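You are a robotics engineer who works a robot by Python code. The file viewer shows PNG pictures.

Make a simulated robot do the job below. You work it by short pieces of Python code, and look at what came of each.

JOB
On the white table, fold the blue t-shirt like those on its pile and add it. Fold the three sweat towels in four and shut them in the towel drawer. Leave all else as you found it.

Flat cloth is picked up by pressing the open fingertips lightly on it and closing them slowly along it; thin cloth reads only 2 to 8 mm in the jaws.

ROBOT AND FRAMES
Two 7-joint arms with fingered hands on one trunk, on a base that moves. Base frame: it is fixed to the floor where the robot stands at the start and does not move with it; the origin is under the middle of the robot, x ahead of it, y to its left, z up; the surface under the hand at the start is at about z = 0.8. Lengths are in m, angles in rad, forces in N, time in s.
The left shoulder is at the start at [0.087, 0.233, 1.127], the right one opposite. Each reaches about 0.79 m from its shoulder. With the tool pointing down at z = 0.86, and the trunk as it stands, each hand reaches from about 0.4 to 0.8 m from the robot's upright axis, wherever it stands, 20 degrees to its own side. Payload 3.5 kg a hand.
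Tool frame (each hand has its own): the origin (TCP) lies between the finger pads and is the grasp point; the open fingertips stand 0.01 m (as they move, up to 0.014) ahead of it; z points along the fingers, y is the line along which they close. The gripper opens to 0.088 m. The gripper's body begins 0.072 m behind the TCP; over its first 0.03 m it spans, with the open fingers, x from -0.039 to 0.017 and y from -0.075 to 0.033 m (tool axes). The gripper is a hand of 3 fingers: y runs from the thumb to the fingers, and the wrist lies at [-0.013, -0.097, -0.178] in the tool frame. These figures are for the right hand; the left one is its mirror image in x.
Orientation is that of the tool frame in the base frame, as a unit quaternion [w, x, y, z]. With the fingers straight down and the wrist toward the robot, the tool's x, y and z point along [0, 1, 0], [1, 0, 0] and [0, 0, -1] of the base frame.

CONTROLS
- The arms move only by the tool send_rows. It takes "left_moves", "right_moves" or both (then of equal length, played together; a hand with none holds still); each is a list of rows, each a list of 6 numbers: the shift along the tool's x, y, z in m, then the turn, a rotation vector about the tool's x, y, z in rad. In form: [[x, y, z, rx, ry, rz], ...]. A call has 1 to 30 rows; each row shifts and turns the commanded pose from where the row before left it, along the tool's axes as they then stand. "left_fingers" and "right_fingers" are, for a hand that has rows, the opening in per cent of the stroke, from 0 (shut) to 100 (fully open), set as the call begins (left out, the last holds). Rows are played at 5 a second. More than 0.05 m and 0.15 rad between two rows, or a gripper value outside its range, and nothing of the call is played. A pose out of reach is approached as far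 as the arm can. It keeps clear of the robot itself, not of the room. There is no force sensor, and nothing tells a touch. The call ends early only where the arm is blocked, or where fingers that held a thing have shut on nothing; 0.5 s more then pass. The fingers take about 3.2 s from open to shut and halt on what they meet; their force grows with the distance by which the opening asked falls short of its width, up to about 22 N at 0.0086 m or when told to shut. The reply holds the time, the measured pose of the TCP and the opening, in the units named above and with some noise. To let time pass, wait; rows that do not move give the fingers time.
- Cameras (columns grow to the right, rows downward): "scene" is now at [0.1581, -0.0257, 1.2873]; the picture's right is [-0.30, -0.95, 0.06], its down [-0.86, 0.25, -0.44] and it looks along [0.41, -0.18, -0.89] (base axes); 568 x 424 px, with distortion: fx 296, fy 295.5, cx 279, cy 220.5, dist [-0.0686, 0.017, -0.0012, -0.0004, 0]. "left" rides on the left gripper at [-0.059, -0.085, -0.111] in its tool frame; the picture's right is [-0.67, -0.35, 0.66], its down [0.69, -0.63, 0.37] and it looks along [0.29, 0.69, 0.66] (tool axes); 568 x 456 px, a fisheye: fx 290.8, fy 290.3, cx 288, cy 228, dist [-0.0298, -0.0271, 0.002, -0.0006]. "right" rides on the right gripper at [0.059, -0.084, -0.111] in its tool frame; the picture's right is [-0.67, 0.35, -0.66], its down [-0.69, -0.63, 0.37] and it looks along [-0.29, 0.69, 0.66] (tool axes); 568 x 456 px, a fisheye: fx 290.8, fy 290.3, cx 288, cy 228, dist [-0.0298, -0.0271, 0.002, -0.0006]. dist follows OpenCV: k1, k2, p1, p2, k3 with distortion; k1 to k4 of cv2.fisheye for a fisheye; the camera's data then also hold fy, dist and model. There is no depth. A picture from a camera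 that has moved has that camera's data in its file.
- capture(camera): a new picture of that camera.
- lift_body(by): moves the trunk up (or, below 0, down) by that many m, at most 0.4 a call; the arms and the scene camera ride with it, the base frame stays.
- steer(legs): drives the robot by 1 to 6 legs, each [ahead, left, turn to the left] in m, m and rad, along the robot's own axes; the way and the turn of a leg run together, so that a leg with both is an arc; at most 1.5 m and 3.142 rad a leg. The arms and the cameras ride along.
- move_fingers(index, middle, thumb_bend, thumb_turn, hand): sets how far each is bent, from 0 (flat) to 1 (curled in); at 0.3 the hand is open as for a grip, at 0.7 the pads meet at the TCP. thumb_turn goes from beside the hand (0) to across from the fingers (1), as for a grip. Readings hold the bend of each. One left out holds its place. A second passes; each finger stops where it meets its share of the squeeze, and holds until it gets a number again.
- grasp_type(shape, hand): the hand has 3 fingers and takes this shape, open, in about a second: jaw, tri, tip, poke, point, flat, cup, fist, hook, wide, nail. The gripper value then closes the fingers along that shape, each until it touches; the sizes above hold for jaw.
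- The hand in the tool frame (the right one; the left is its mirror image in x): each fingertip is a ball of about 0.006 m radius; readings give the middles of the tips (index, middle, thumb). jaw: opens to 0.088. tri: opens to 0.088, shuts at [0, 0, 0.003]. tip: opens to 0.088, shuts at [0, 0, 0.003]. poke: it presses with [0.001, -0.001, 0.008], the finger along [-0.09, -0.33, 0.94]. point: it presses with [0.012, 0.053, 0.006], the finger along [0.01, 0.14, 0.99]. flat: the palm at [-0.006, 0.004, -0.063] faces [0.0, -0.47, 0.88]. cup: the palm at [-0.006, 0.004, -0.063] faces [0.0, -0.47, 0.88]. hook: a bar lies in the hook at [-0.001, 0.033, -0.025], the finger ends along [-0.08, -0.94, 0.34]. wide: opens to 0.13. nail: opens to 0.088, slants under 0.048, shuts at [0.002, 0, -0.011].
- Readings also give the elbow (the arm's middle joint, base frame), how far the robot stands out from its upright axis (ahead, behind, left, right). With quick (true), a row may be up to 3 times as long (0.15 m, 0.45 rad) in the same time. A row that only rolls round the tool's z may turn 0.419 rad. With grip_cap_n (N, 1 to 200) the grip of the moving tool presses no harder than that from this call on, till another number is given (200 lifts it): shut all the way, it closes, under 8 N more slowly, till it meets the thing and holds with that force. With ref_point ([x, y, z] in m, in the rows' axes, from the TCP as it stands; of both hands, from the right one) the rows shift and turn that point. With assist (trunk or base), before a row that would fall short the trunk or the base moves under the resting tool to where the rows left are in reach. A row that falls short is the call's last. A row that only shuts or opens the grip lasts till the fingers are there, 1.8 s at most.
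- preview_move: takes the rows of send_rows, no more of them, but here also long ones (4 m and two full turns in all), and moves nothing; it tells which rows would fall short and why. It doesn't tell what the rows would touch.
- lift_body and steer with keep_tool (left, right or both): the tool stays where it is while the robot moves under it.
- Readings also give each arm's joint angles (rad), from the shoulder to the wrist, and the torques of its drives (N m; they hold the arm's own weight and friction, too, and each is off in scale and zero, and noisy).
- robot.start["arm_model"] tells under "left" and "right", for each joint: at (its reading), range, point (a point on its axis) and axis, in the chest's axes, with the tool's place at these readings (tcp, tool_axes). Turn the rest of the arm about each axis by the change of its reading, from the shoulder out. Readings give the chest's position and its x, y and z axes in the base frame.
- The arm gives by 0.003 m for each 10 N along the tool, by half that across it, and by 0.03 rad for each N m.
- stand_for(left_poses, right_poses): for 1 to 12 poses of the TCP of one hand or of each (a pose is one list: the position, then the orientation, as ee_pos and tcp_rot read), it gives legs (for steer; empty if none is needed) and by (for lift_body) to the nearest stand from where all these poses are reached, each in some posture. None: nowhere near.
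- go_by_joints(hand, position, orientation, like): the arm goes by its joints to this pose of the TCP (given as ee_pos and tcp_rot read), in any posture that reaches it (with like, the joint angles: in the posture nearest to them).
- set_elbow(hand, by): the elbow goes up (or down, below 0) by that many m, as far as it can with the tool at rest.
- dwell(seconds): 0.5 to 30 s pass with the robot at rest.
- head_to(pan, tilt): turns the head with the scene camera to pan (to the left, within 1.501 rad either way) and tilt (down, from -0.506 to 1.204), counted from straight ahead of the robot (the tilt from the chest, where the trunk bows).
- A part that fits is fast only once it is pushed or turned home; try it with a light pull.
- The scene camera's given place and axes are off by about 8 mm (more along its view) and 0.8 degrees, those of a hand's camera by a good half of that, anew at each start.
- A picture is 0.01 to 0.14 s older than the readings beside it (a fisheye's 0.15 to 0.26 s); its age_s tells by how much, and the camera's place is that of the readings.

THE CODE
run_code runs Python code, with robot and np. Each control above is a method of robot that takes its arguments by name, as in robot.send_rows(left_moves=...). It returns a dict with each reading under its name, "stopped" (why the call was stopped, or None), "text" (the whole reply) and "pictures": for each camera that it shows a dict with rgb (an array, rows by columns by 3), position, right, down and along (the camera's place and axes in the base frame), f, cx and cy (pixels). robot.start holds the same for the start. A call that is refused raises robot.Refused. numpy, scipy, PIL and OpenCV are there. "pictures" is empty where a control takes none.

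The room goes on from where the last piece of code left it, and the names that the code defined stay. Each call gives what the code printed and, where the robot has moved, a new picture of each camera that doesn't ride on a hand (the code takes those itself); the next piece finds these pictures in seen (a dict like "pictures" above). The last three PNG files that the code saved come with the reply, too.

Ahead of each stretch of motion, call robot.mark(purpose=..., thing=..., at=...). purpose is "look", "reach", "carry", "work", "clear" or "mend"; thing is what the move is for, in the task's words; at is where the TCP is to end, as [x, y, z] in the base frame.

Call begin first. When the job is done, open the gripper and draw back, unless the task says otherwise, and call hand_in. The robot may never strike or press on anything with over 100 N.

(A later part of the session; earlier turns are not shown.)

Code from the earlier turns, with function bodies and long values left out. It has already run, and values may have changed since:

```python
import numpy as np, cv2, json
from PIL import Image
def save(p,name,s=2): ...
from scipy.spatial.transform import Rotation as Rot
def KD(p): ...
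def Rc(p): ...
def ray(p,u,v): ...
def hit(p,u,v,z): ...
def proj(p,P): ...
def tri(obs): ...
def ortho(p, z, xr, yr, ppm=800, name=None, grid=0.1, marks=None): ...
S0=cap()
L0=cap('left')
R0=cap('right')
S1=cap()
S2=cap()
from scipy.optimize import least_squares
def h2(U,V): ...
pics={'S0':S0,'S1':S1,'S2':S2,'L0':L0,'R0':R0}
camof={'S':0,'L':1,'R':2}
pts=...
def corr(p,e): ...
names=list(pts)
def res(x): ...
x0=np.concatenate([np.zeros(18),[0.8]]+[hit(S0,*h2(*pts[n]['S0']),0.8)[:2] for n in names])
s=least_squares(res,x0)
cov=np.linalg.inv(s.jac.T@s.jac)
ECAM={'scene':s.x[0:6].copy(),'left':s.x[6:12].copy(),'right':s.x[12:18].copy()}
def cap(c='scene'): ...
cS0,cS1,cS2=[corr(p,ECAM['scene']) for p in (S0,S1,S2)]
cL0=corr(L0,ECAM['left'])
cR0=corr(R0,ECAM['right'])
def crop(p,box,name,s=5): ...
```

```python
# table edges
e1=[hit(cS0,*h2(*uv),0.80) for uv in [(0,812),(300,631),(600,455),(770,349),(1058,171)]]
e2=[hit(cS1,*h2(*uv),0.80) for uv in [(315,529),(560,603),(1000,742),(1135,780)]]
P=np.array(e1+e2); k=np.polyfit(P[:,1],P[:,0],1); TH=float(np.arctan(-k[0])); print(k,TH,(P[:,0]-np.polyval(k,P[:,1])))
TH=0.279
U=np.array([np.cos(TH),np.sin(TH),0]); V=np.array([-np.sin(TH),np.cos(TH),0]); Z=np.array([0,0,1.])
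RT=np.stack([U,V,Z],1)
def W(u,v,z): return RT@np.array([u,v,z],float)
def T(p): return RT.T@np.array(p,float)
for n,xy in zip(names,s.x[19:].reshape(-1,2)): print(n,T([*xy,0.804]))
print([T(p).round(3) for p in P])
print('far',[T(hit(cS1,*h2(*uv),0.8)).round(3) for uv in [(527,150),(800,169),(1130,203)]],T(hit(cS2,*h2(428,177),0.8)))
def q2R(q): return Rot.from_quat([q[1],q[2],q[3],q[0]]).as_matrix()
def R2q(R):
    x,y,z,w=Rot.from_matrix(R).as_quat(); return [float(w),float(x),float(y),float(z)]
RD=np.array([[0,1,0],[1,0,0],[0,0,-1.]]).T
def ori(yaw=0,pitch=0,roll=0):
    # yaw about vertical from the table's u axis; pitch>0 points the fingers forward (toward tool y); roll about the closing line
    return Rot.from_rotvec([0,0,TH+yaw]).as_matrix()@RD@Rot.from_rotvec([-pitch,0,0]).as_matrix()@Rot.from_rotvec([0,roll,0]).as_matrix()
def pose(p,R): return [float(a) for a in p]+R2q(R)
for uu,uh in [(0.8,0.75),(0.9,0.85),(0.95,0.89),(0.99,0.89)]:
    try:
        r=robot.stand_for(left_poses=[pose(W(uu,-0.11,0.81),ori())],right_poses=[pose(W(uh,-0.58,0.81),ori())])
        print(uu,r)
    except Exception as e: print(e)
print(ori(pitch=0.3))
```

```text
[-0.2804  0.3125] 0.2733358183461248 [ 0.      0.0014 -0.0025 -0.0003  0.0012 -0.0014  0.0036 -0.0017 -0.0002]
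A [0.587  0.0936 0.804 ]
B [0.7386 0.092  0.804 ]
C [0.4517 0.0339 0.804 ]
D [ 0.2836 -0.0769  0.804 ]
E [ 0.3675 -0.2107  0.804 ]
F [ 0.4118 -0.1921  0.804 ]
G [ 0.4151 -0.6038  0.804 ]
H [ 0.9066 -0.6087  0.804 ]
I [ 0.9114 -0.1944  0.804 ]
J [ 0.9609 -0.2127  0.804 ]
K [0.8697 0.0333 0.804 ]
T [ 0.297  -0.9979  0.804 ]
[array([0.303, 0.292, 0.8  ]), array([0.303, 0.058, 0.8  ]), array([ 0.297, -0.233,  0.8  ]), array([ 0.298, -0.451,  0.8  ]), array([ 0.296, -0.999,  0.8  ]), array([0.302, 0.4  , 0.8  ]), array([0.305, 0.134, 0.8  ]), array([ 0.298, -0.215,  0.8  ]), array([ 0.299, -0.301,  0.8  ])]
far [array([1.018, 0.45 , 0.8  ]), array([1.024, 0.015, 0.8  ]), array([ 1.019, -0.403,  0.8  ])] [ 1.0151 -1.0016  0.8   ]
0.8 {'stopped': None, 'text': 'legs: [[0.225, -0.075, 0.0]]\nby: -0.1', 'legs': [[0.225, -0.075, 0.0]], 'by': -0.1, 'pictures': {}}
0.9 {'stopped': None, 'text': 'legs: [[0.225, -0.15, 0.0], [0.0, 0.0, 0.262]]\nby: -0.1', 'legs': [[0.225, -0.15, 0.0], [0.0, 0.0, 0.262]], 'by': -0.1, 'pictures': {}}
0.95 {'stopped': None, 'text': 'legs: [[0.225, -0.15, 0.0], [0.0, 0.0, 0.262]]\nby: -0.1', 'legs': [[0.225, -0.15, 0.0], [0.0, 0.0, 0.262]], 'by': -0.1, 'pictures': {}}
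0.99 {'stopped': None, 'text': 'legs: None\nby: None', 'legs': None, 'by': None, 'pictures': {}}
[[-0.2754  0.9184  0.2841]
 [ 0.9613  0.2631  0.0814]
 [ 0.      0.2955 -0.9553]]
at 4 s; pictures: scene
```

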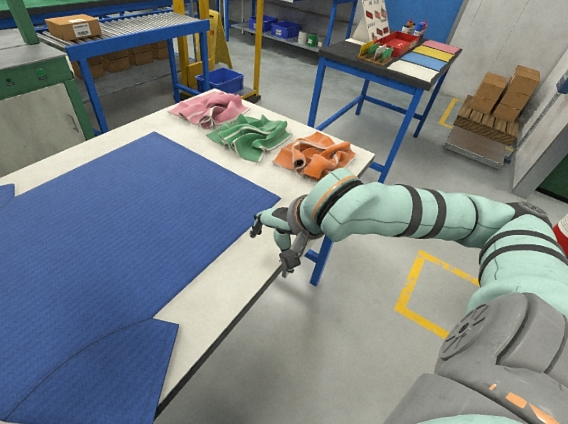

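```python
AM=robot.start['arm_model']
def fk(h,q,full=False):
    m=AM[h]; R=np.eye(3); t=np.zeros(3); pts_=[];axs=[]
    for i in range(7):
        a=np.array(m['axis'][i]); a=a/np.linalg.norm(a); p=np.array(m['point'][i])
        pts_.append(R@p+t); axs.append(R@a)
        Ri=Rot.from_rotvec(a*(q[i]-m['at'][i])).as_matrix()
        t=R@(p-Ri@p)+t; R=R@Ri
    Rt=R@np.array(m['tool_axes']).T; pt=R@np.array(m['tcp'])+t
    return (pt,Rt,np.array(pts_),np.array(axs)) if full else (pt,Rt)
ST=dict(r if False else robot.start)
def chest(st): return np.array(st['chest position']),np.array(st['chest axes']).T
cp,cR=chest(ST)
for h in ('left','right'):
    p,R=fk(h,ST[h+'_joint angles']); print(cp+cR@p,ST[h+'_ee_pos'], (cR.T@p+cp))
print(cR)
def row(p0,R0,p1,R1):
    return [float(a) for a in list(R0.T@(p1-p0))+list(Rot.from_matrix(R0.T@R1).as_rotvec())]
p0=np.array(ST['left_ee_pos']);R0_=q2R(ST['left_tcp_rot'])
for x in (0.72,0.76,0.78,0.80,0.82,0.84,0.86):
    r=robot.preview_move(left_moves=[row(p0,R0_,np.array([x,0.233,0.81]),RD)])
    print(x,r['text'])
print(r.keys())
```

```text
[0.5398 0.0396 1.1071] [0.5433, 0.0383, 1.1047] [0.5077 0.0397 1.2922]
[ 0.3932 -0.2846  0.8972] [0.3956, -0.2858, 0.8942] [ 0.4466 -0.285   1.0443]
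[[ 0.983   0.      0.1836]
 [ 0.0002  1.     -0.0011]
 [-0.1836  0.0011  0.983 ]]
0.72 every row is in reach
left fingertips at the last pose, as now bent (base frame): [[0.768, 0.229, 0.81], [0.769, 0.243, 0.809], [0.669, 0.234, 0.811]]
0.76 every row is in reach
left fingertips at the last pose, as now bent (base frame): [[0.808, 0.229, 0.81], [0.809, 0.243, 0.809], [0.709, 0.234, 0.811]]
0.78 left hand would fall short: row 1 (row 1: the arm is stretched; short by 0.029 m and 0.0 rad; the last pose is in reach with the trunk moved by -0.1 m; with assist the robot looks for a place from which the rows are in reach)
left fingertips at the last pose, as now bent (base frame): [[0.828, 0.229, 0.81], [0.829, 0.243, 0.809], [0.729, 0.234, 0.811]]
0.8 left hand would fall short: row 1 (row 1: the arm is stretched; short by 0.056 m and 0.0 rad; the last pose is in reach with the trunk moved by -0.15 m; with assist the robot looks for a place from which the rows are in reach)
left fingertips at the last pose, as now bent (base frame): [[0.848, 0.229, 0.81], [0.849, 0.243, 0.809], [0.749, 0.234, 0.811]]
0.82 left hand would fall short: row 1 (row 1: the arm is stretched; short by 0.082 m and 0.0 rad; the last pose is in reach with the trunk moved by -0.1 m; with assist the robot looks for a place from which the rows are in reach)
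left fingertips at the last pose, as now bent (base frame): [[0.868, 0.229, 0.81], [0.869, 0.243, 0.809], [0.769, 0.234, 0.811]]
0.84 left hand would fall short: row 1 (row 1: the arm is stretched; short by 0.107 m and 0.0 rad; the last pose is in reach with the trunk moved by -0.15 m; with assist the robot looks for a place from which the rows are in reach)
left fingertips at the last pose, as now bent (base frame): [[0.888, 0.229, 0.81], [0.889, 0.243, 0.809], [0.789, 0.234, 0.811]]
0.86 left hand would fall short: row 1 (row 1: the arm is stretched; short by 0.132 m and 0.0 rad; no clear posture reaches the last pose from here; it does with the base 0.1 m ahead and 0.0 to the left and the trunk moved by -0.15; with assist the robot looks for a place from which the rows are in reach)
left fingertips at the last pose, as now bent (base frame): [[0.908, 0.229, 0.81], [0.909, 0.243, 0.809], [0.809, 0.234, 0.811]]
dict_keys(['stopped', 'text', 'left hand would fall short', 'left fingertips at the last pose, as now bent (base frame)', 'pictures'])
at 4 s; pictures: scene
```

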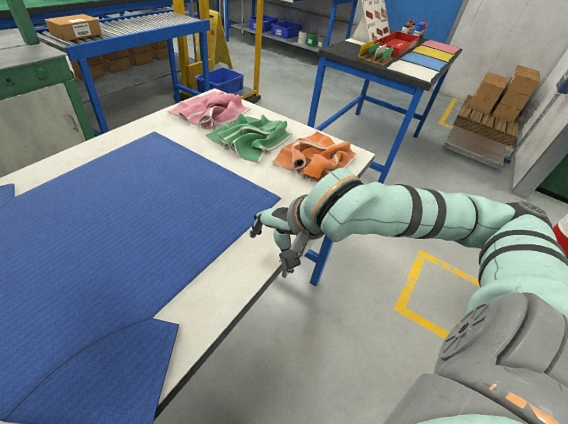

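```python
def ik(h,p,R,q0,cp,cR,it=120):
    m=AM[h]; lo,hi=np.array(m['range']).T; q=np.array(q0,float)
    pc=cR.T@(p-cp); Rc_=cR.T@R
    for _ in range(it):
        pt,Rt,ps,ax=fk(h,q,True)
        e=np.concatenate([pc-pt,0.3*Rot.from_matrix(Rc_@Rt.T).as_rotvec()])
        if np.linalg.norm(e)<3e-4: break
        J=np.concatenate([np.cross(ax,pt-ps).T,0.3*ax.T])
        act=np.ones(7)
        for _2 in range(2):
            Ja=J*act; dq=Ja.T@np.linalg.solve(Ja@Ja.T+1e-3*np.eye(6),e)
            act=act*~(((q<=lo+0.031)&(dq<0))|((q>=hi-0.031)&(dq>0)))
        q=np.clip(q+dq*min(1,0.3/max(1e-9,np.abs(dq).max())),lo+0.03,hi-0.03)
    return q,float(np.linalg.norm(e)),cp+cR@ps[3]
def chest_at(u,v,hd=0,dz=0,pitch=0.1846,dx=0):
    Rz=Rot.from_rotvec([0,0,TH+hd]).as_matrix()
    return W(u,v,0)+Rz@np.array([0.029+dx,-0.004,1.114+dz]), Rz@Rot.from_rotvec([0,pitch,0]).as_matrix()
cp,cR=chest_at(0.05,-0.34)
for h,pts_,sg in (('left',[(0.33,-0.11),(0.53,-0.11),(0.74,-0.11)],-1),('right',[(0.43,-0.58),(0.64,-0.58)],1)):
    for yaw in (0,45,90,-45,-90):
        out=[]
        for uv in pts_:
            q,e,el=ik(h,W(*uv,0.81),ori(np.radians(yaw*sg)),ST['right_joint angles'] if h=='right' else np.array(ST['right_joint angles'])*[1,1,1,1,1,1,1],cp,cR)
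            out.append((round(e,3),q.round(1),T(el).round(2)))
        print(h,yaw*sg,*out,sep='\n   ')
crop(S0,(380,0,540,110),'c1.png',7)
crop(R0,(220,320,470,420),'c2.png',5)
crop(S0,(30,120,130,220),'c3.png',8)
```

```text
left
   0
   (0.071, array([-0.2, -0. ,  0. ,  2.5,  0.6, -1.8,  0.5]), array([ 0.03, -0.1 ,  0.82]))
   (0.0, array([ 0.5,  1. , -0.5,  2.1,  1. , -1.7,  1.4]), array([0.25, 0.12, 0.94]))
   (0.0, array([ 1.1,  0.6, -0.6,  1.1,  1. , -1.3,  0.9]), array([0.38, 0.01, 0.98]))
left
   -45
   (0.028, array([-0.2,  0.9, -0. ,  2.5,  1.4, -1.3,  0.2]), array([0.05, 0.14, 0.93]))
   (0.0, array([ 0.5,  1. , -0.4,  2. ,  1.5, -1.3,  0.3]), array([0.24, 0.14, 0.96]))
   (0.0, array([ 1.1,  0.6, -0.5,  0.8,  1.6, -1.3, -0.4]), array([ 0.39, -0.  ,  1.  ]))
left
   -90
   (0.0, array([ 0.1,  1.3, -0.2,  2.4,  1.9, -1.2, -0.5]), array([0.14, 0.19, 1.02]))
   (0.0, array([ 0.7,  1. , -0.5,  1.6,  2.1, -1.6, -0.6]), array([0.29, 0.12, 0.97]))
   (0.04, array([ 1.3,  0.4, -0. ,  0.4,  1.6, -1.8, -1.1]), array([ 0.43, -0.07,  1.08]))
left
   45
   (0.047, array([-0.3, -0.4, -0.4,  2.5, -0.4, -1.9,  1.1]), array([ 0.01, -0.22,  0.85]))
   (0.0, array([ 0.7,  0.8, -0.7,  2.1,  1.3, -2.6,  2.7]), array([0.3 , 0.07, 0.93]))
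   (0.0, array([ 1.2,  0.5, -0.7,  1. ,  0.9, -1.7,  1.9]), array([ 0.4 , -0.04,  0.99]))
left
   90
   (0.0, array([-0. , -0.3, -0.3,  2.4,  0. , -2.8,  2.3]), array([ 0.08, -0.21,  0.83]))
   (0.0, array([ 0.6, -0.2,  0.1,  1.7,  0.3, -2.8,  2.5]), array([ 0.26, -0.19,  0.85]))
   (0.019, array([ 1.5,  0.2, -0.9,  0.2,  1.1, -1.9,  2.5]), array([ 0.43, -0.16,  1.06]))
right
   0
   (0.0, array([ 0.3,  1. , -0.5,  2.5,  0.9, -1.8,  1.6]), array([ 0.18, -0.83,  0.95]))
   (0.0, array([ 0.8,  0.8, -0.6,  1.7,  1. , -1.5,  1.2]), array([ 0.31, -0.76,  0.95]))
right
   45
   (0.0, array([ 0.2,  1.2, -0.3,  2.3,  1.4, -1.2,  0.4]), array([ 0.16, -0.86,  0.98]))
   (0.0, array([ 0.8,  0.8, -0.5,  1.5,  1.6, -1.3,  0. ]), array([ 0.32, -0.77,  0.96]))
right
   90
   (0.0, array([ 0.4,  1.2, -0.4,  2.1,  2.1, -1.4, -0.5]), array([ 0.21, -0.85,  0.99]))
   (0.0, array([ 1. ,  0.7, -0.6,  1. ,  2.1, -1.8, -0.8]), array([ 0.37, -0.72,  0.99]))
right
   -45
   (0.012, array([ 0.5,  0.8, -0.7,  2.4,  1.5, -2.8,  3. ]), array([ 0.23, -0.78,  0.91]))
   (0.0, array([ 0.9,  0.7, -0.7,  1.6,  1.1, -2.2,  2.3]), array([ 0.35, -0.71,  0.96]))
right
   -90
   (0.0, array([ 0.3, -0.3, -0.1,  2.1,  0.1, -2.8,  2.3]), array([ 0.18, -0.48,  0.83]))
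   (0.005, array([ 1. ,  0.2, -0.2,  1.2,  1. , -2.8,  3. ]), array([ 0.37, -0.58,  0.92]))
at 4 s; pictures: c1.png, c2.png, c3.png
```

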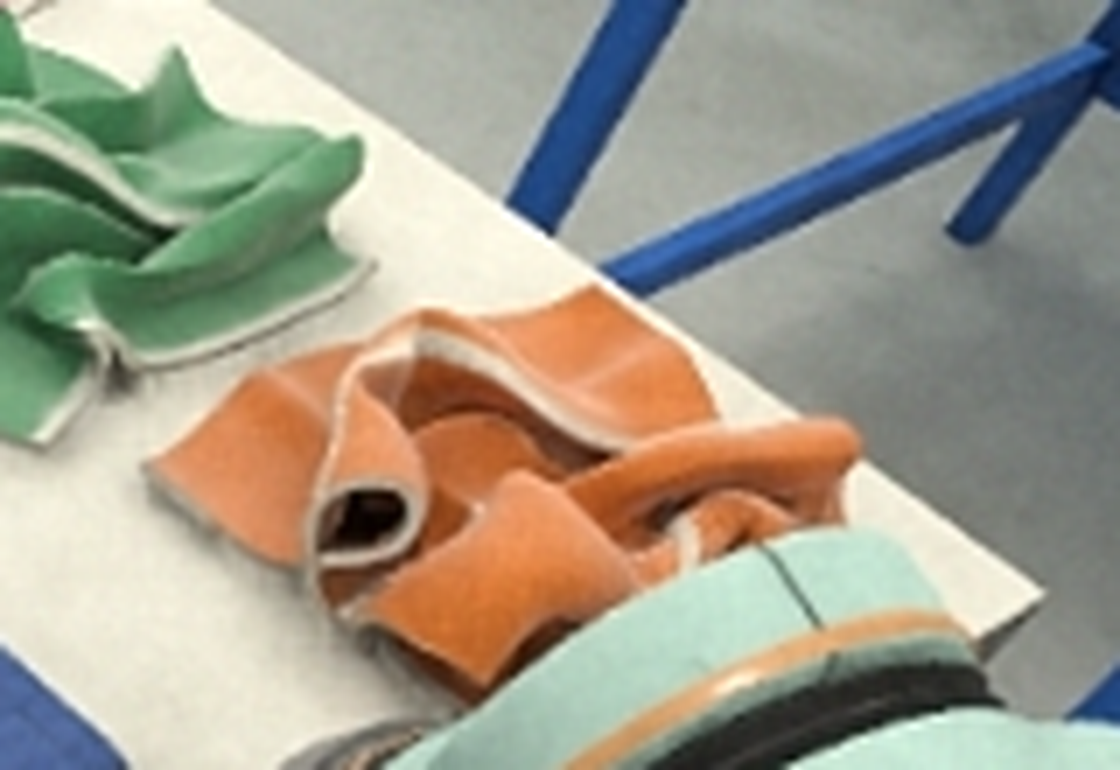

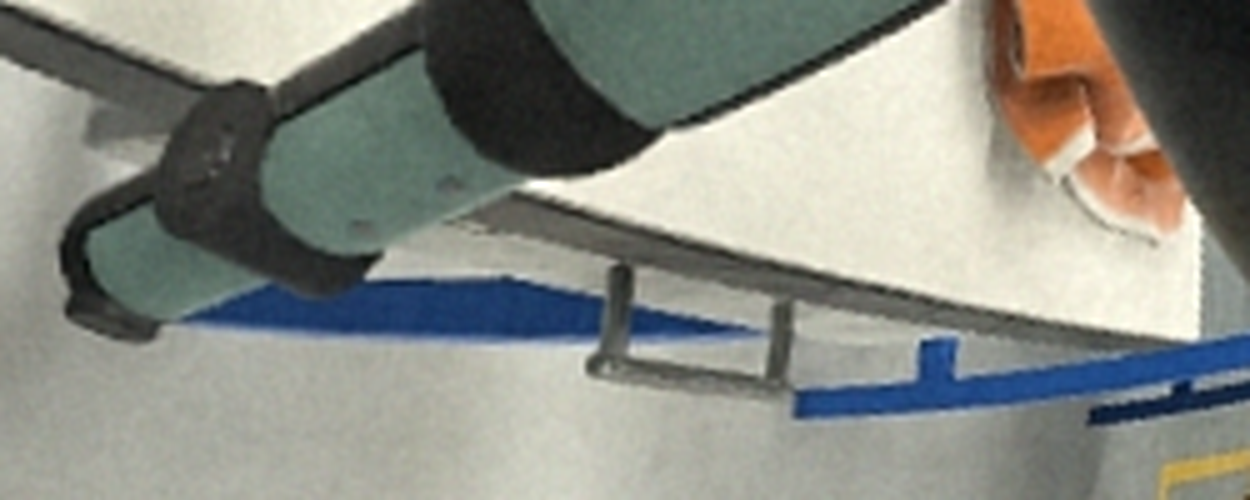

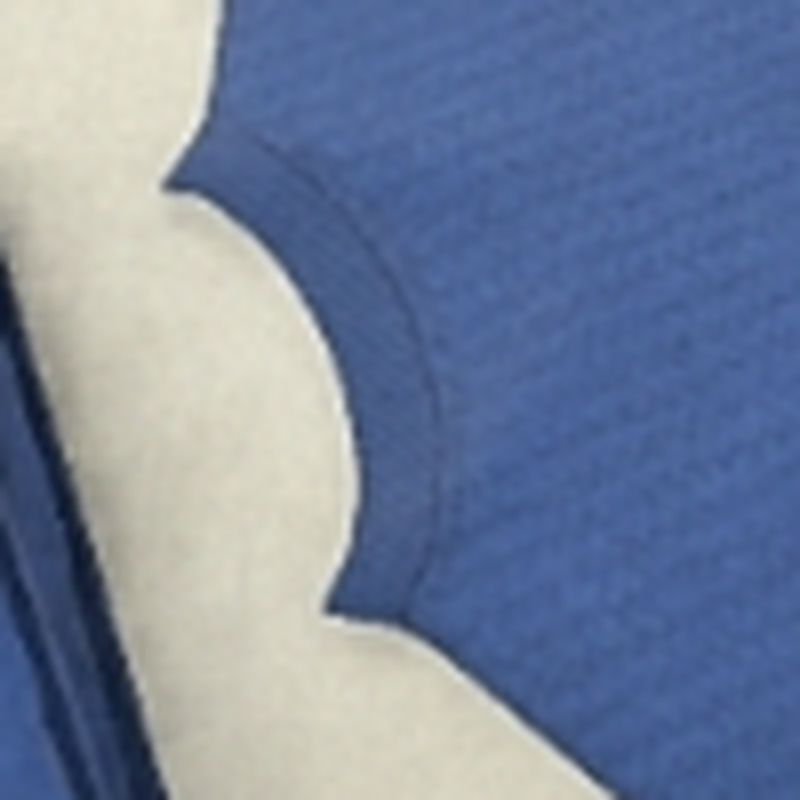

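```python
from scipy.interpolate import CubicSpline, PchipInterpolator
from scipy.spatial.transform import Slerp
CMD={}
def upd(r):
    for k,v in r.items():
        if k not in('pictures','text'): ST[k]=v
    if r.get('stopped'): print('STOPPED:',r['stopped'])
    return r
def meas(h): return np.array(ST[h+'_ee_pos']),q2R(ST[h+'_tcp_rot'])
def sync(*hs):
    for h in (hs or ('left','right')): CMD[h]=meas(h)
def base():
    x,y,hd=ST['robot x, y, heading']; return np.array([x,y,0.]),hd
def show():
    b,hd=base(); print('t',ST['time'],'base',T(b)[:2].round(3),round(hd-TH,3),'chest',T(ST['chest position']).round(3),'pitch',round(float(np.arcsin(-ST['chest axes'][0][2])),3))
    for h in('left','right'):
        p,R=meas(h); print(' ',h,T(p).round(4),'cmd',T(CMD[h][0]).round(4),'w',ST[h+'_gripper_width'],'z',T(R[:,2]).round(2),'y',T(R[:,1]).round(2),'elb',T(ST[h+'_elbow']).round(2),'q',np.round(ST[h+'_joint angles'],2))
def leg_to(u,v,hd,frm=None):
    b,h0=frm or base(); d=Rot.from_rotvec([0,0,-h0]).as_matrix()@(W(u,v,0)-b); th=TH+hd-h0
    if abs(th)<1e-4: return [float(d[0]),float(d[1]),0.]
    M=np.array([[np.sin(th),-(1-np.cos(th))],[1-np.cos(th),np.sin(th)]])/th
    a=np.linalg.solve(M,d[:2]); return [float(a[0]),float(a[1]),float(th)]
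def drive(u,v,hd=0,**k):
    r=upd(robot.steer(legs=[leg_to(u,v,hd)],**k)); sync(); return r
upd(robot.capture(camera='scene')); sync()
robot.mark(purpose='reach',thing='blue t-shirt',at=list(W(0.43,-0.58,0.89)))
r=drive(0.03,-0.34); print(r['text'][:200]); show()
upd(robot.head_to(pan=0.0,tilt=0.85))
def tortho(p,z,ur,vr,ppm=800,name=None,grid=0.1,marks=None):
    q=dict(p)
    for k in('position','right','down','along'): q[k]=T(p[k])
    return ortho(q,z,ur,vr,ppm,name,grid,marks)
S3=cap(); save(S3,'s.png'); tortho(S3,0.802,(0.2,1.1),(-1.05,0.3),900,'o.png')
```

```text
time: 6.2
left_ee_pos: [0.6351, -0.1355, 1.1046]
left_tcp_rot: [-0.002, 0.604, 0.797, 0.0]
left_gripper_width: 0.0877
left_shape: jaw
left_bend: [0.3, 0.3, 0.3, 0.97]
left_fingertips: [[-0.0049, 0.049
t 6.2 base [ 0.029 -0.341] -0.006 chest [ 0.058 -0.342  1.114] pitch 0.185
  left [ 0.5732 -0.3052  1.1046] cmd [ 0.5732 -0.3052  1.1046] w 0.0877 z [-0.  0. -1.] y [ 1.   -0.01 -0.  ] elb [ 0.41 -0.03  1.17] q [ 1.76  0.72 -0.9   1.71  1.9  -2.24  2.03]
  right [ 0.4234 -0.6287  0.8935] cmd [ 0.4234 -0.6287  0.8935] w 0.0877 z [-0.  0. -1.] y [ 1.   -0.01 -0.  ] elb [ 0.15 -0.87  1.03] q [ 0.27  1.32 -0.14  2.52  1.33 -1.68  1.55]
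at 8 s; pictures: scene, s.png, o.png
```

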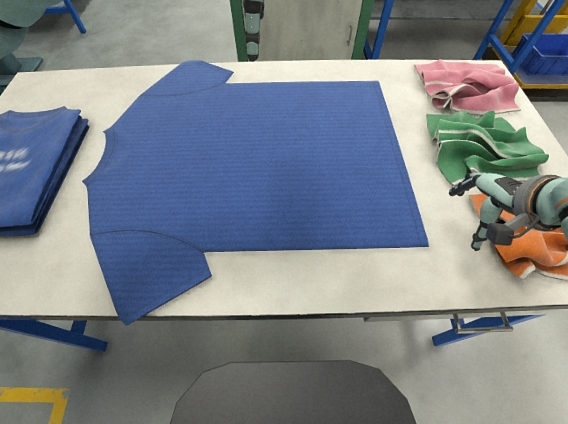

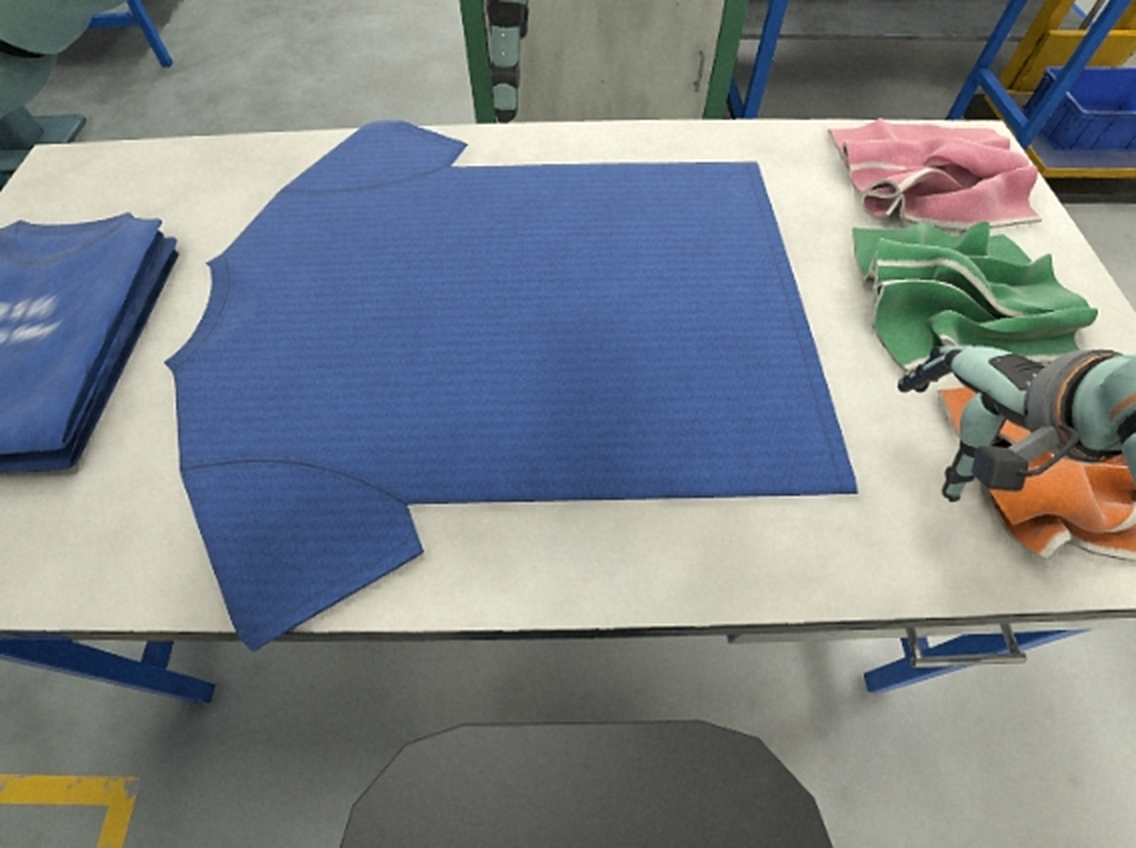

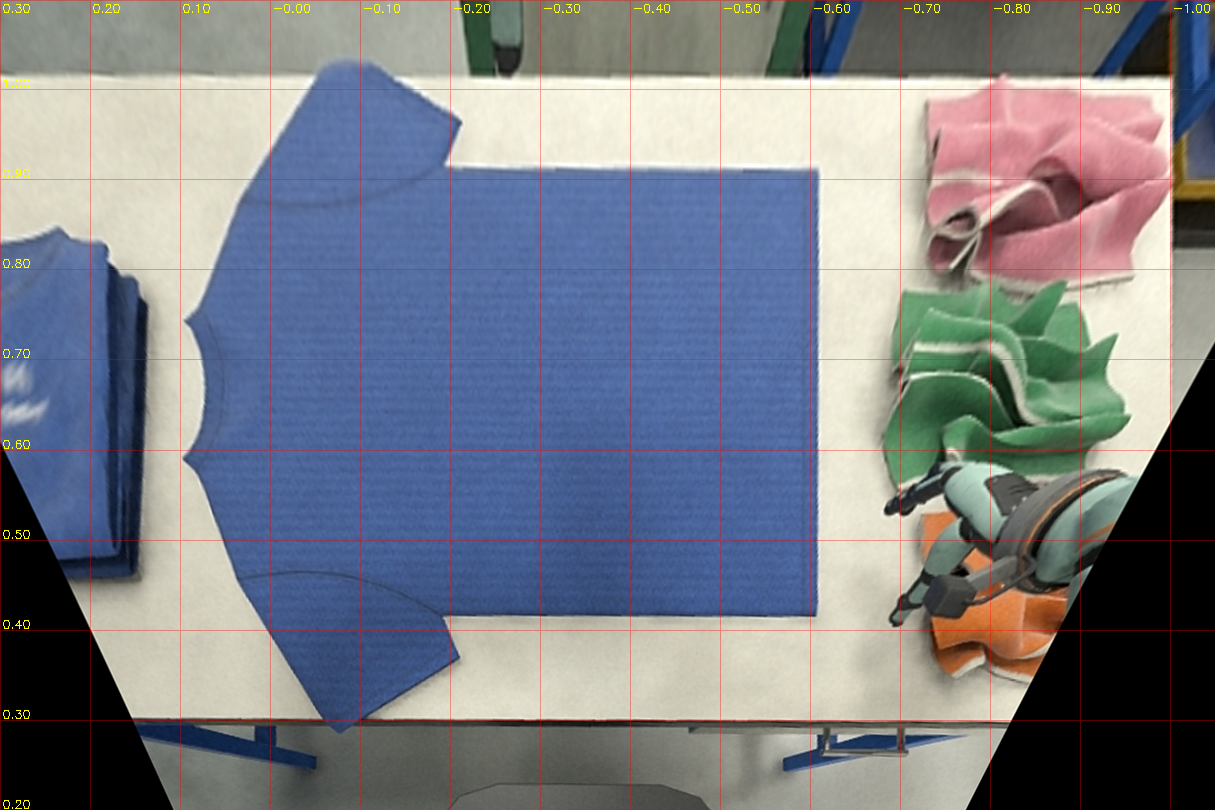

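```python
D2R=np.pi/180
def O(yaw=0,pitch=0,roll=0): return ori(yaw*D2R,pitch*D2R,roll*D2R)
def P_(u,v,z,yaw=0,pitch=0,roll=0): return (W(u,v,z),O(yaw,pitch,roll))
def build(wp,step=0.04,astep=0.13,n=None,ease=True,start=None):
    hs=list(wp); K=len(wp[hs[0]]); st=start or CMD
    seq={h:[st[h]]+list(wp[h]) for h in hs}
    seg=np.array([max(max(np.linalg.norm(seq[h][i+1][0]-seq[h][i][0])/step,Rot.from_matrix(seq[h][i][1].T@seq[h][i+1][1]).magnitude()/astep) for h in hs) for i in range(K)])
    seg=np.maximum(seg,1e-3); s_=np.concatenate([[0],np.cumsum(seg)])
    f={}
    for h in hs:
        ps=np.array([T(a[0]) for a in seq[h]])
        f[h]=(PchipInterpolator(s_,ps),Slerp(s_,Rot.from_matrix([a[1] for a in seq[h]])))
    N=n or max(1,int(np.ceil(s_[-1]))+(2 if ease and s_[-1]>2 else 0))
    while True:
        w=np.ones(N)
        if ease and N>=4:
            w[0]=w[-1]=0.4; w[1]=w[-2]=0.8
        t=np.minimum(np.cumsum(w)/w.sum()*s_[-1],s_[-1]); rows={}; poses={}; ok=True
        for h in hs:
            ps=[RT@a for a in f[h][0](t)]; Rs=f[h][1](t).as_matrix(); prev=st[h]; rr=[]
            for p,R in zip(ps,Rs):
                rr.append(row(*prev,p,R)); prev=(p,R)
            a=np.array(rr); ok&=np.linalg.norm(a[:,:3],axis=1).max()<0.0495 and np.linalg.norm(a[:,3:],axis=1).max()<0.149
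            rows[h]=rr; poses[h]=list(zip(ps,Rs))
        if ok: return rows,poses
        N+=1
def prev(rows):
    n=len(next(iter(rows.values())))
    if n>30:
        k=int(np.ceil(n/30)); rr={}
        for h,a in rows.items():
            p=np.zeros(3);R=np.eye(3);pp=[(p,R)]
            for x in a:
                p=p+R@np.array(x[:3]);R=R@Rot.from_rotvec(x[3:]).as_matrix();pp.append((p,R))
            idx=list(range(0,n,k))+[n]; rr[h]=[row(*pp[i],*pp[j]) for i,j in zip(idx[:-1],idx[1:])]
        rows=rr
    r=robot.preview_move(**{h+'_moves':a for h,a in rows.items()})
    return 'every row is in reach' in r['text'], '\n'.join(l for l in r['text'].split('\n') if 'fingertips' not in l)
def play(rows,poses,fing=None,**k):
    n=len(next(iter(rows.values()))); nc=int(np.ceil(n/30)); b=np.linspace(0,n,nc+1).astype(int)
    for i,j in zip(b[:-1],b[1:]):
        a={h+'_moves':rows[h][i:j] for h in rows}
        if fing and i==0: a.update({h+'_fingers':float(x) for h,x in fing.items()})
        r=upd(robot.send_rows(**a,**k))
        for h in rows: CMD[h]=poses[h][j-1]
        bad=r['stopped'] or any('short' in kk for kk in r if kk not in('text',))
        if bad:
            print(r['text']); sync(*rows); return r
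    return r
def go(left=None,right=None,lf=None,rf=None,step=0.04,astep=0.13,n=None,ease=True,check=True,dry=False,**k):
    wp={h:w for h,w in(('left',left),('right',right)) if w}
    rows,poses=build(wp,step,astep,n,ease)
    if check or dry:
        ok,t=prev(rows)
        if dry: print(len(next(iter(rows.values()))),t); return ok
        if not ok: raise RuntimeError(t)
    return play(rows,poses,{h:x for h,x in(('left',lf),('right',rf)) if x is not None},**k)
def mark(purpose,thing,u,v,z): robot.mark(purpose=purpose,thing=thing,at=[float(round(a,4)) for a in W(u,v,z)])
mark('reach','blue t-shirt, near sleeve and hem corner',0.33,-0.12,0.83)
r=go(left=[P_(0.37,-0.15,0.92,-55),P_(0.331,-0.121,0.83,-70)],right=[P_(0.43,-0.58,0.86,65),P_(0.431,-0.567,0.83,90)],lf=52,rf=52)
show(); print(r['text'])
S=cap(); Lc=cap('left'); Rc_=cap('right'); save(Lc,'l.png'); save(Rc_,'r.png')
```

```text
Traceback (most recent call last):
  File "code10", line 61, in <module>
    r=go(left=[P_(0.37,-0.15,0.92,-55),P_(0.331,-0.121,0.83,-70)],right=[P_(0.43,-0.58,0.86,65),P_(0.431,-0.567,0.83,90)],lf=52,rf=52)
  File "code10", line 57, in go
    if not ok: raise RuntimeError(t)
               ^^^^^^^^^^^^^^^^^^^^^
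RuntimeError: left hand would fall short: row 9, 10, 11, 12, 13 (row 9: joint 4 at its end (1 is at the shoulder); short by 0.021 m and 0.07 rad; another posture of the arm reaches the last pose; with assist the robot looks for a place from which the rows are in reach)
at 8 s; pictures: scene
```

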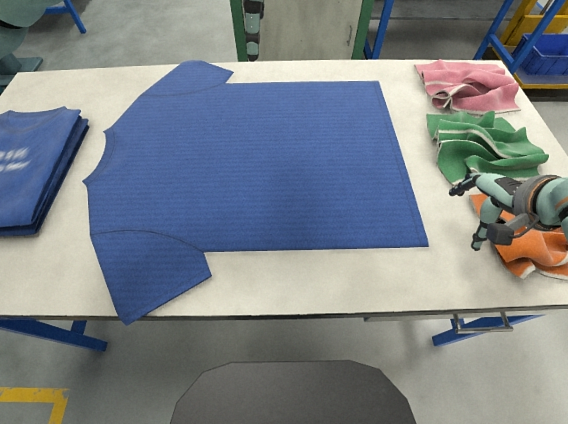

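```python
r=go(left=[P_(0.44,-0.16,0.92,-62),P_(0.331,-0.121,0.83,-78)],right=[P_(0.43,-0.585,0.86,62),P_(0.431,-0.567,0.83,90)],lf=52,rf=52)
show(); print(r['text'])
S=cap(); Lc=cap('left'); Rr=cap('right'); save(Lc,'l.png'); save(Rr,'r.png')
```

```text
t 11.8 base [ 0.029 -0.34 ] -0.006 chest [ 0.056 -0.339  1.114] pitch 0.183
  left [ 0.3295 -0.1196  0.8304] cmd [ 0.331 -0.121  0.83 ] w 0.0452 z [-0. -0. -1.] y [ 0.2  -0.98  0.  ] elb [0.1  0.13 0.91] q [ 0.03  0.87  0.02  2.44  1.9  -1.74 -0.08]
  right [ 0.4298 -0.5653  0.8317] cmd [ 0.431 -0.567  0.83 ] w 0.0454 z [-0.   -0.01 -1.  ] y [ 0.    1.   -0.01] elb [ 0.21 -0.83  0.98] q [ 0.51  1.08 -0.37  2.02  2.09 -1.57 -0.41]
time: 11.8
left_ee_pos: [0.3497, -0.0242, 0.8304]
left_tcp_rot: [0.001, 0.971, 0.24, -0.001]
left_gripper_width: 0.0452
left_shape: jaw
left_bend: [0.49, 0.49, 0.5, 1.0]
left_fingertips: [[-0.0048, 0.0292, 0.0032], [0.0089, 0.0296, 0.003], [-0.0012, -0.0292, 0.0021]]
left_joint angles: [0.03, 0.874, 0.016, 2.435, 1.895, -1.744, -0.079]
left_joint torques: [3.31, 7.01, 2.84, 3.67, 0.2, 0.19, 0.14]
left_elbow: [0.057, 0.153, 0.913]
right_ee_pos: [0.5689, -0.4251, 0.8317]
right_tcp_rot: [-0.001, -0.138, 0.99, -0.003]
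right_gripper_width: 0.0454
right_shape: jaw
right_bend: [0.49, 0.49, 0.5, 1.0]
right_fingertips: [[0.0062, 0.0296, 0.0028], [-0.0094, 0.0287, 0.0029], [-0.0004, -0.029, 0.0017]]
right_joint angles: [0.51, 1.077, -0.367, 2.018, 2.089, -1.573, -0.407]
right_joint torques: [8.57, 7.99, 4.89, 1.6, 0.31, 0.18, 0.03]
right_elbow: [0.43, -0.738, 0.975]
left joints allow a turn about the tool's z of: [3.491, -0.175]
right joints allow a turn about the tool's z of: [2.094, -3.84]
trunk travel left (down, up): [-0.193, 0.262]
robot x, y, heading: [0.1214, -0.3194, 0.273]
stands out: [0.47, 0.23, 0.55, 0.56]
chest position: [0.1475, -0.3109, 1.1143]
chest axes: [[0.9467, 0.2655, -0.1823], [-0.2701, 0.9628, 0.0001], [0.1755, 0.0492, 0.9833]]
head pan, tilt: [0.0, 0.852]
at 12 s; pictures: scene, l.png, r.png
```

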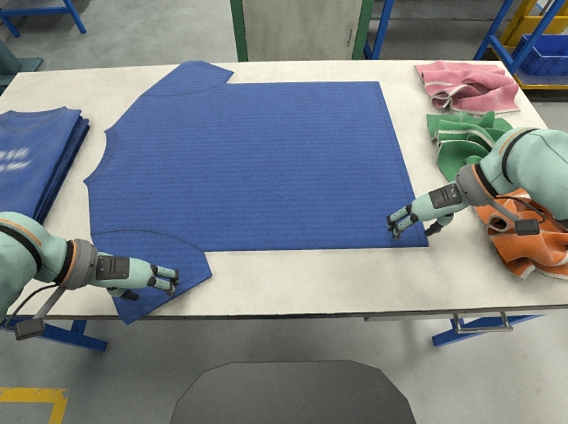

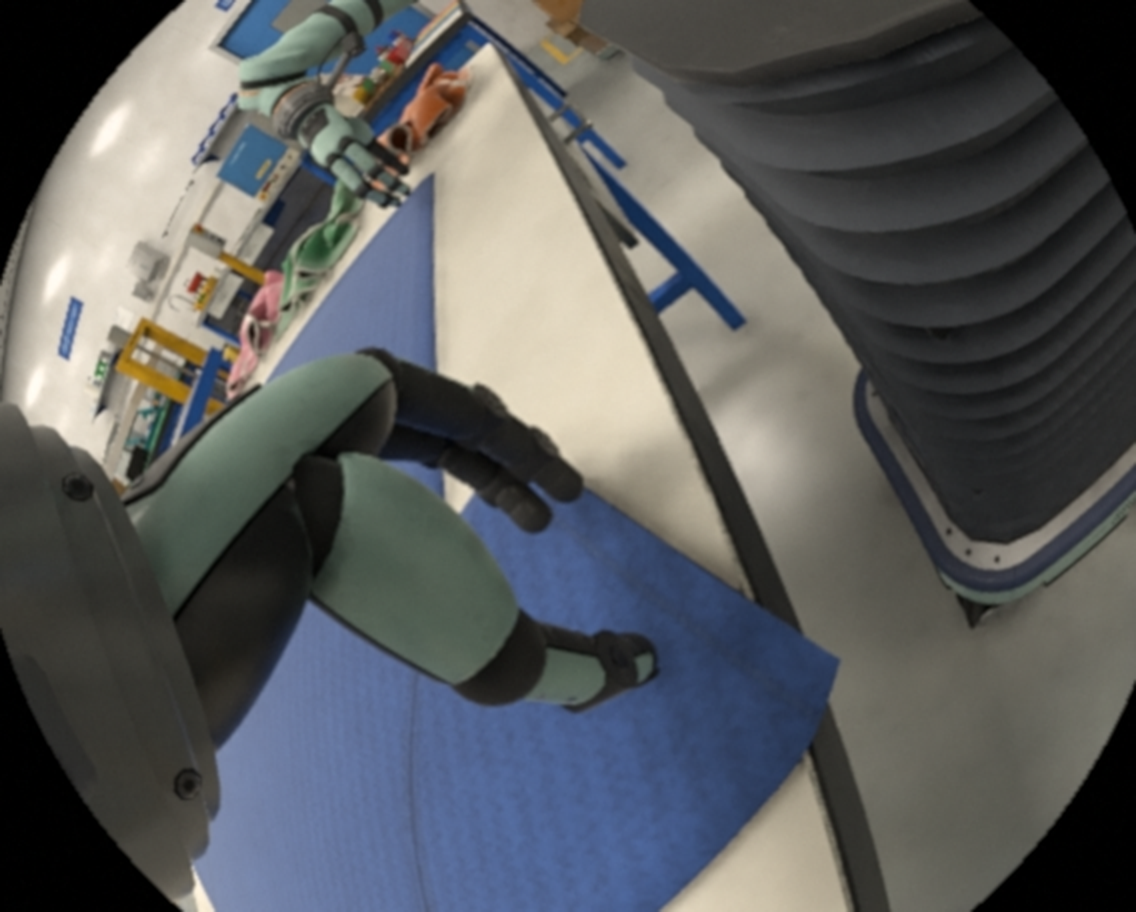

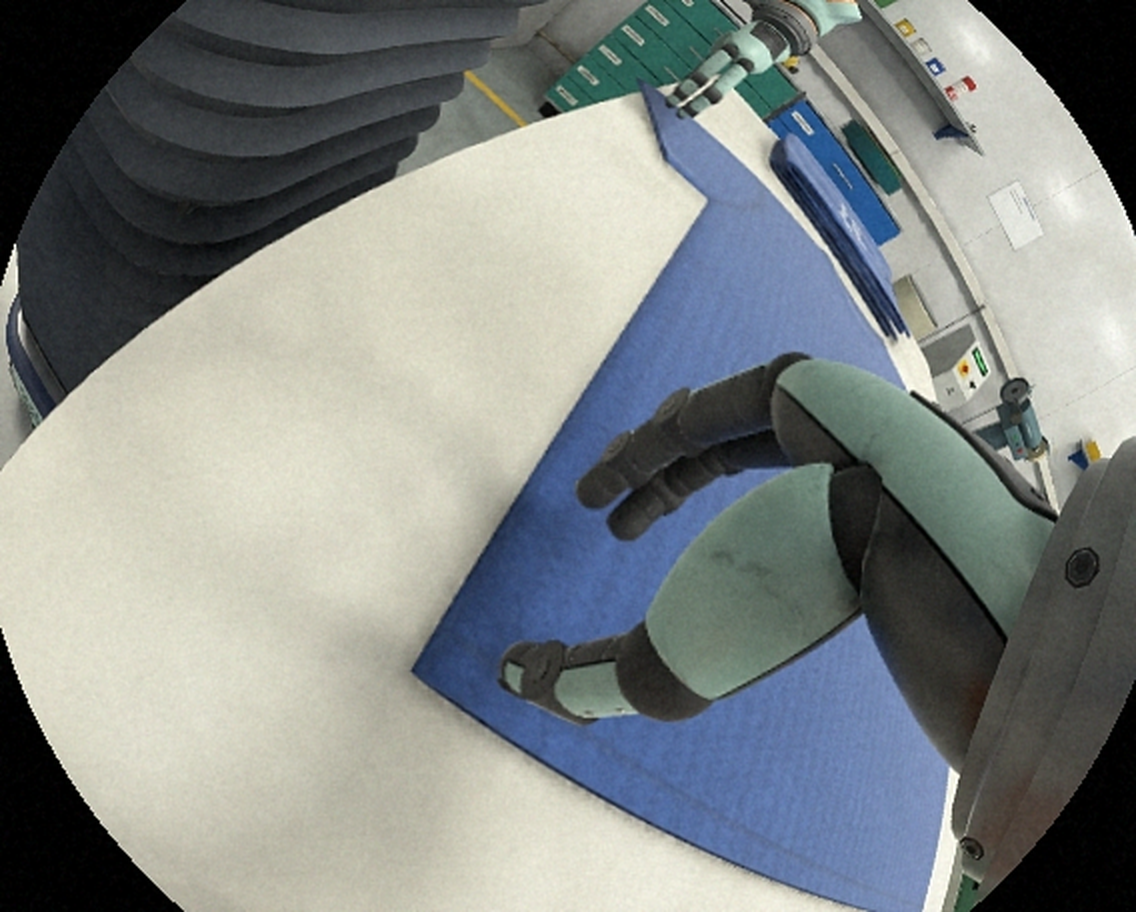

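```python
def hitv(p,u,v,ax,val):
    o=T(p['position']); d=T(ray(p,u,v)); return o+d*(val-o[ax])/d[ax]
print('cam',T(Lc['position']),T(Rr['position']))
for uv in [(632,62),(695,130),(745,190),(800,270),(860,360),(855,400),(900,510),(950,580)]:
    print(uv,[hitv(Lc,*h2(*uv),1,vv).round(3) for vv in(-0.2,-0.34,-0.45)],hitv(Lc,*h2(*uv),2,0.25).round(3))
for uv in [(545,3),(490,42),(463,77),(440,108),(417,143),(397,172)]:
    print(uv,[hitv(Rr,*h2(*uv),1,vv).round(3) for vv in(-0.2,-0.3)])
X,e=tri([(Rr,*h2(413,670)),(S3,*h2(857,493)),(Lc,*h2(433,175))]);print('G',T(X),e)
X,e=tri([(Rr,*h2(707,201)),(S3,*h2(409,504)),(cR0,*h2(167,191))]);print('F',T(X),e)
X,e=tri([(Lc,*h2(839,660)),(S3,*h2(252,651)),(Rr,*h2(640,79))]);print('D',T(X),e)
tortho(Rr,0.803,(0.35,0.55),(-0.68,-0.45),3000,'r.png',0.02,marks=[T(meas('right')[0]+meas('right')[1]@np.array(a)) for a in ST['right_fingertips']])
tortho(Lc,0.803,(0.25,0.45),(-0.25,-0.02),3000,'l.png',0.02,marks=[T(meas('left')[0]+meas('left')[1]@np.array(a)) for a in ST['left_fingertips']]);
```

```text
cam [ 0.2519 -0.0491  0.943 ] [ 0.3696 -0.6505  0.9415]
(632, 62) [array([ 0.237, -0.2  ,  0.89 ]), array([ 0.224, -0.34 ,  0.841]), array([ 0.213, -0.45 ,  0.802])] [ 0.059 -2.027  0.25 ]
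(695, 130) [array([ 0.237, -0.2  ,  0.862]), array([ 0.222, -0.34 ,  0.786]), array([ 0.211, -0.45 ,  0.727])] [ 0.122 -1.333  0.25 ]
(745, 190) [array([ 0.236, -0.2  ,  0.834]), array([ 0.221, -0.34 ,  0.733]), array([ 0.209, -0.45 ,  0.653])] [ 0.15  -1.007  0.25 ]
(800, 270) [array([ 0.236, -0.2  ,  0.791]), array([ 0.221, -0.34 ,  0.65 ]), array([ 0.21, -0.45,  0.54])] [ 0.18  -0.738  0.25 ]
(860, 360) [array([ 0.234, -0.2  ,  0.723]), array([ 0.217, -0.34 ,  0.519]), array([ 0.204, -0.45 ,  0.359])] [ 0.195 -0.525  0.25 ]
(855, 400) [array([ 0.246, -0.2  ,  0.698]), array([ 0.24 , -0.34 ,  0.471]), array([ 0.235, -0.45 ,  0.292])] [ 0.234 -0.476  0.25 ]
(900, 510) [array([ 0.256, -0.2  ,  0.536]), array([ 0.26 , -0.34 ,  0.158]), array([ 0.263, -0.45 , -0.138])] [ 0.259 -0.306  0.25 ]
(950, 580) [array([ 0.244, -0.2  ,  0.221]), array([ 0.236, -0.34 , -0.449]), array([ 0.23 , -0.45 , -0.975])] [ 0.244 -0.194  0.25 ]
(545, 3) [array([ 0.204, -0.2  ,  0.827]), array([ 0.241, -0.3  ,  0.853])]
(490, 42) [array([ 0.192, -0.2  ,  0.768]), array([ 0.232, -0.3  ,  0.807])]
(463, 77) [array([ 0.195, -0.2  ,  0.726]), array([ 0.233, -0.3  ,  0.774])]
(440, 108) [array([ 0.196, -0.2  ,  0.687]), array([ 0.235, -0.3  ,  0.743])]
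(417, 143) [array([ 0.2  , -0.2  ,  0.642]), array([ 0.237, -0.3  ,  0.709])]
(397, 172) [array([ 0.2  , -0.2  ,  0.601]), array([ 0.238, -0.3  ,  0.677])]
G [ 0.4169 -0.6059  0.8011] [0.001273725930462135, 0.0019010504902554186, 0.000938847621652943]
F [ 0.4162 -0.1918  0.8007] [0.001480890172984455, 0.0016075215609042026, 0.001922378584808848]
D [ 0.2864 -0.0754  0.8016] [0.002694215574356834, 0.0013608782248765159, 0.003942328472945915]
at 12 s; pictures: r.png, l.png
```

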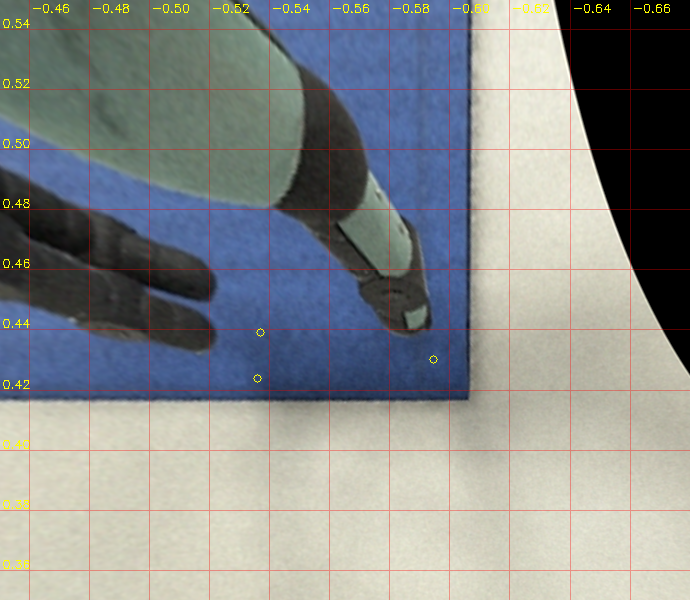

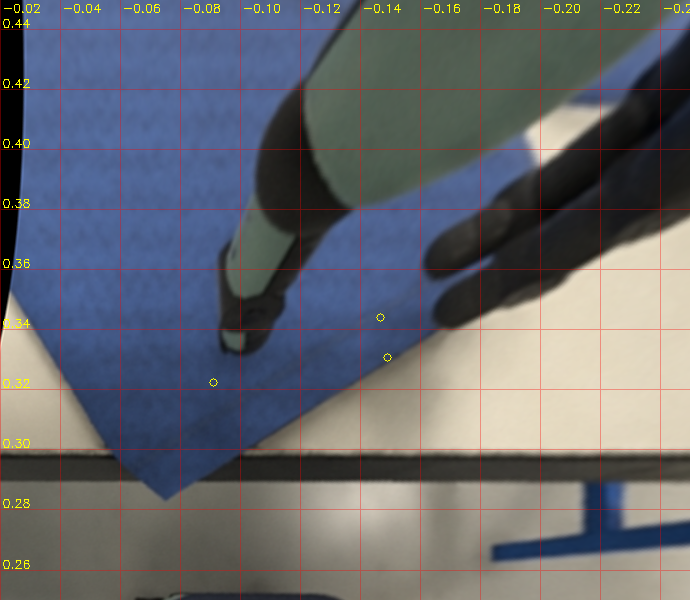

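```python
def jac(h):
    cp,cR=chest(ST); pt,Rt,ps,ax=fk(h,ST[h+'_joint angles'],True)
    return cR@np.cross(ax,pt-ps).T, cR@ax.T
def torq(n=6):
    a={'left':[],'right':[]}
    for _ in range(n):
        r=upd(robot.capture(camera='scene'))
        for h in a: a[h].append(ST[h+'_joint torques'])
    return {h:np.mean(x,0) for h,x in a.items()}
def force(h,t0,t1):
    J,_=jac(h); d=np.array(t1[h])-np.array(t0[h]); w=np.array([1,1,1,1.5,3,3,3.])
    return T(np.linalg.lstsq(J.T*w[:,None],-d*w,rcond=None)[0])
def tq(): return {h:np.array(ST[h+'_joint torques']) for h in('left','right')}
sync()
go(left=[P_(0.331,-0.119,0.815,-76,-1)],right=[P_(0.433,-0.566,0.815,90,-1)],n=2)
t0=tq(); show()
for z in (0.812,0.810,0.808):
    go(left=[P_(0.331,-0.119,z,-76,-1)],right=[P_(0.433,-0.566,z,90,-1)],n=1,check=False)
    t1=tq(); F={h:force(h,t0,t1) for h in t0}
    print(z,[(h,ST[h+'_ee_pos'][2],F[h].round(1),ST[h+'_gripper_width'],ST[h+'_fingertips']) for h in t0])
    if min(F[h][2] for h in F)>3.5 or max(F[h][2] for h in F)>9: break
print(robot.capture(camera='left').keys())
```

```text
t 12.8 base [ 0.029 -0.34 ] -0.006 chest [ 0.056 -0.339  1.114] pitch 0.183
  left [ 0.3306 -0.1193  0.815 ] cmd [ 0.331 -0.119  0.815] w 0.0452 z [-0.01  0.01 -1.  ] y [ 0.25 -0.97 -0.02] elb [0.09 0.13 0.9 ] q [ 0.01  0.84 -0.01  2.42  1.81 -1.73 -0.08]
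  right [ 0.4333 -0.5658  0.8151] cmd [ 0.433 -0.566  0.815] w 0.0454 z [ 0.01 -0.01 -1.  ] y [ 0.    1.   -0.01] elb [ 0.21 -0.82  0.97] q [ 0.5   1.05 -0.38  1.99  2.04 -1.56 -0.44]
0.812 [('left', 0.8128, array([ 0.4, -0.7, -0.1]), 0.0451, [[-0.0048, 0.0292, 0.0032], [0.0089, 0.0296, 0.003], [-0.0012, -0.0292, 0.0021]]), ('right', 0.8118, array([-0.5, -0.8,  1.9]), 0.0454, [[0.0062, 0.0296, 0.0028], [-0.0094, 0.0287, 0.0029], [-0.0004, -0.029, 0.0017]])]
0.81 [('left', 0.8117, array([-0.5, -0.3,  5.4]), 0.0451, [[-0.0051, 0.028, 0.0027], [0.0089, 0.0296, 0.003], [-0.0012, -0.0292, 0.0021]]), ('right', 0.8112, array([ 0.2, -0.2,  4.3]), 0.0454, [[0.0062, 0.0296, 0.0028], [-0.0094, 0.0287, 0.0029], [-0.0004, -0.029, 0.0017]])]
dict_keys(['stopped', 'text', 'taken', 'pictures'])
at 14 s; pictures: scene
```

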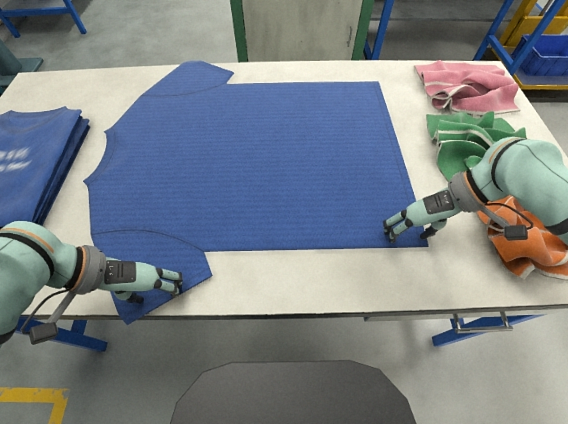

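```python
def close_on(hs,shift=0.020,n=8,extra=3,dz=0.0,**k):
    rows={};poses={}
    for h in hs:
        p,R=CMD[h]; y=R[:,1]*[1,1,0]; y/=np.linalg.norm(y); sh=shift[h] if isinstance(shift,dict) else shift
        pp=[(p+(y*sh+Z*dz)*min(1,(i+1)/n),R) for i in range(n+extra)]
        poses[h]=pp; rows[h]=[row(*a,*b) for a,b in zip([CMD[h]]+pp[:-1],pp)]
    return play(rows,poses,{h:0 for h in hs},**k)
def hands(s=2):
    global Lc,Rr
    Lc=cap('left'); Rr=cap('right')
    im=Image.fromarray(np.hstack([Lc['rgb'],Rr['rgb']])); im.resize((int(im.width*1.5),int(im.height*1.5)),Image.LANCZOS).save('h.png')
mark('reach','blue t-shirt, near sleeve and hem corner',0.335,-0.138,0.81)
r=close_on(['left','right']); show(); t1=tq(); print({h:force(h,t0,t1).round(1) for h in t0}, ST['left_fingertips'],ST['right_fingertips'])
hands(); S=cap(); save(S,'s.png')
```

```text
t 16.6 base [ 0.029 -0.341] -0.006 chest [ 0.055 -0.34   1.114] pitch 0.183
  left [ 0.3351 -0.1386  0.8119] cmd [ 0.3358 -0.1384  0.81  ] w 0.0 z [-0.    0.01 -1.  ] y [ 0.24 -0.97 -0.01] elb [0.1  0.11 0.89] q [ 0.06  0.8  -0.08  2.42  1.76 -1.75 -0.02]
  right [ 0.4325 -0.5463  0.8115] cmd [ 0.433 -0.546  0.81 ] w 0.0 z [ 0.01 -0.02 -1.  ] y [ 0.    1.   -0.02] elb [ 0.22 -0.82  0.96] q [ 0.53  1.01 -0.43  2.    1.99 -1.55 -0.39]
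{'left': array([-1.8,  0.6,  6.1]), 'right': array([-0.7, -2.2,  6.5])} [[-0.003, 0.003, 0.0042], [0.0099, 0.0026, 0.0028], [0.0022, -0.0095, 0.0027]] [[0.0043, 0.0031, 0.0049], [-0.0105, 0.0021, 0.0019], [-0.0004, -0.0098, 0.0031]]
at 17 s; pictures: scene, h.png, s.png
```

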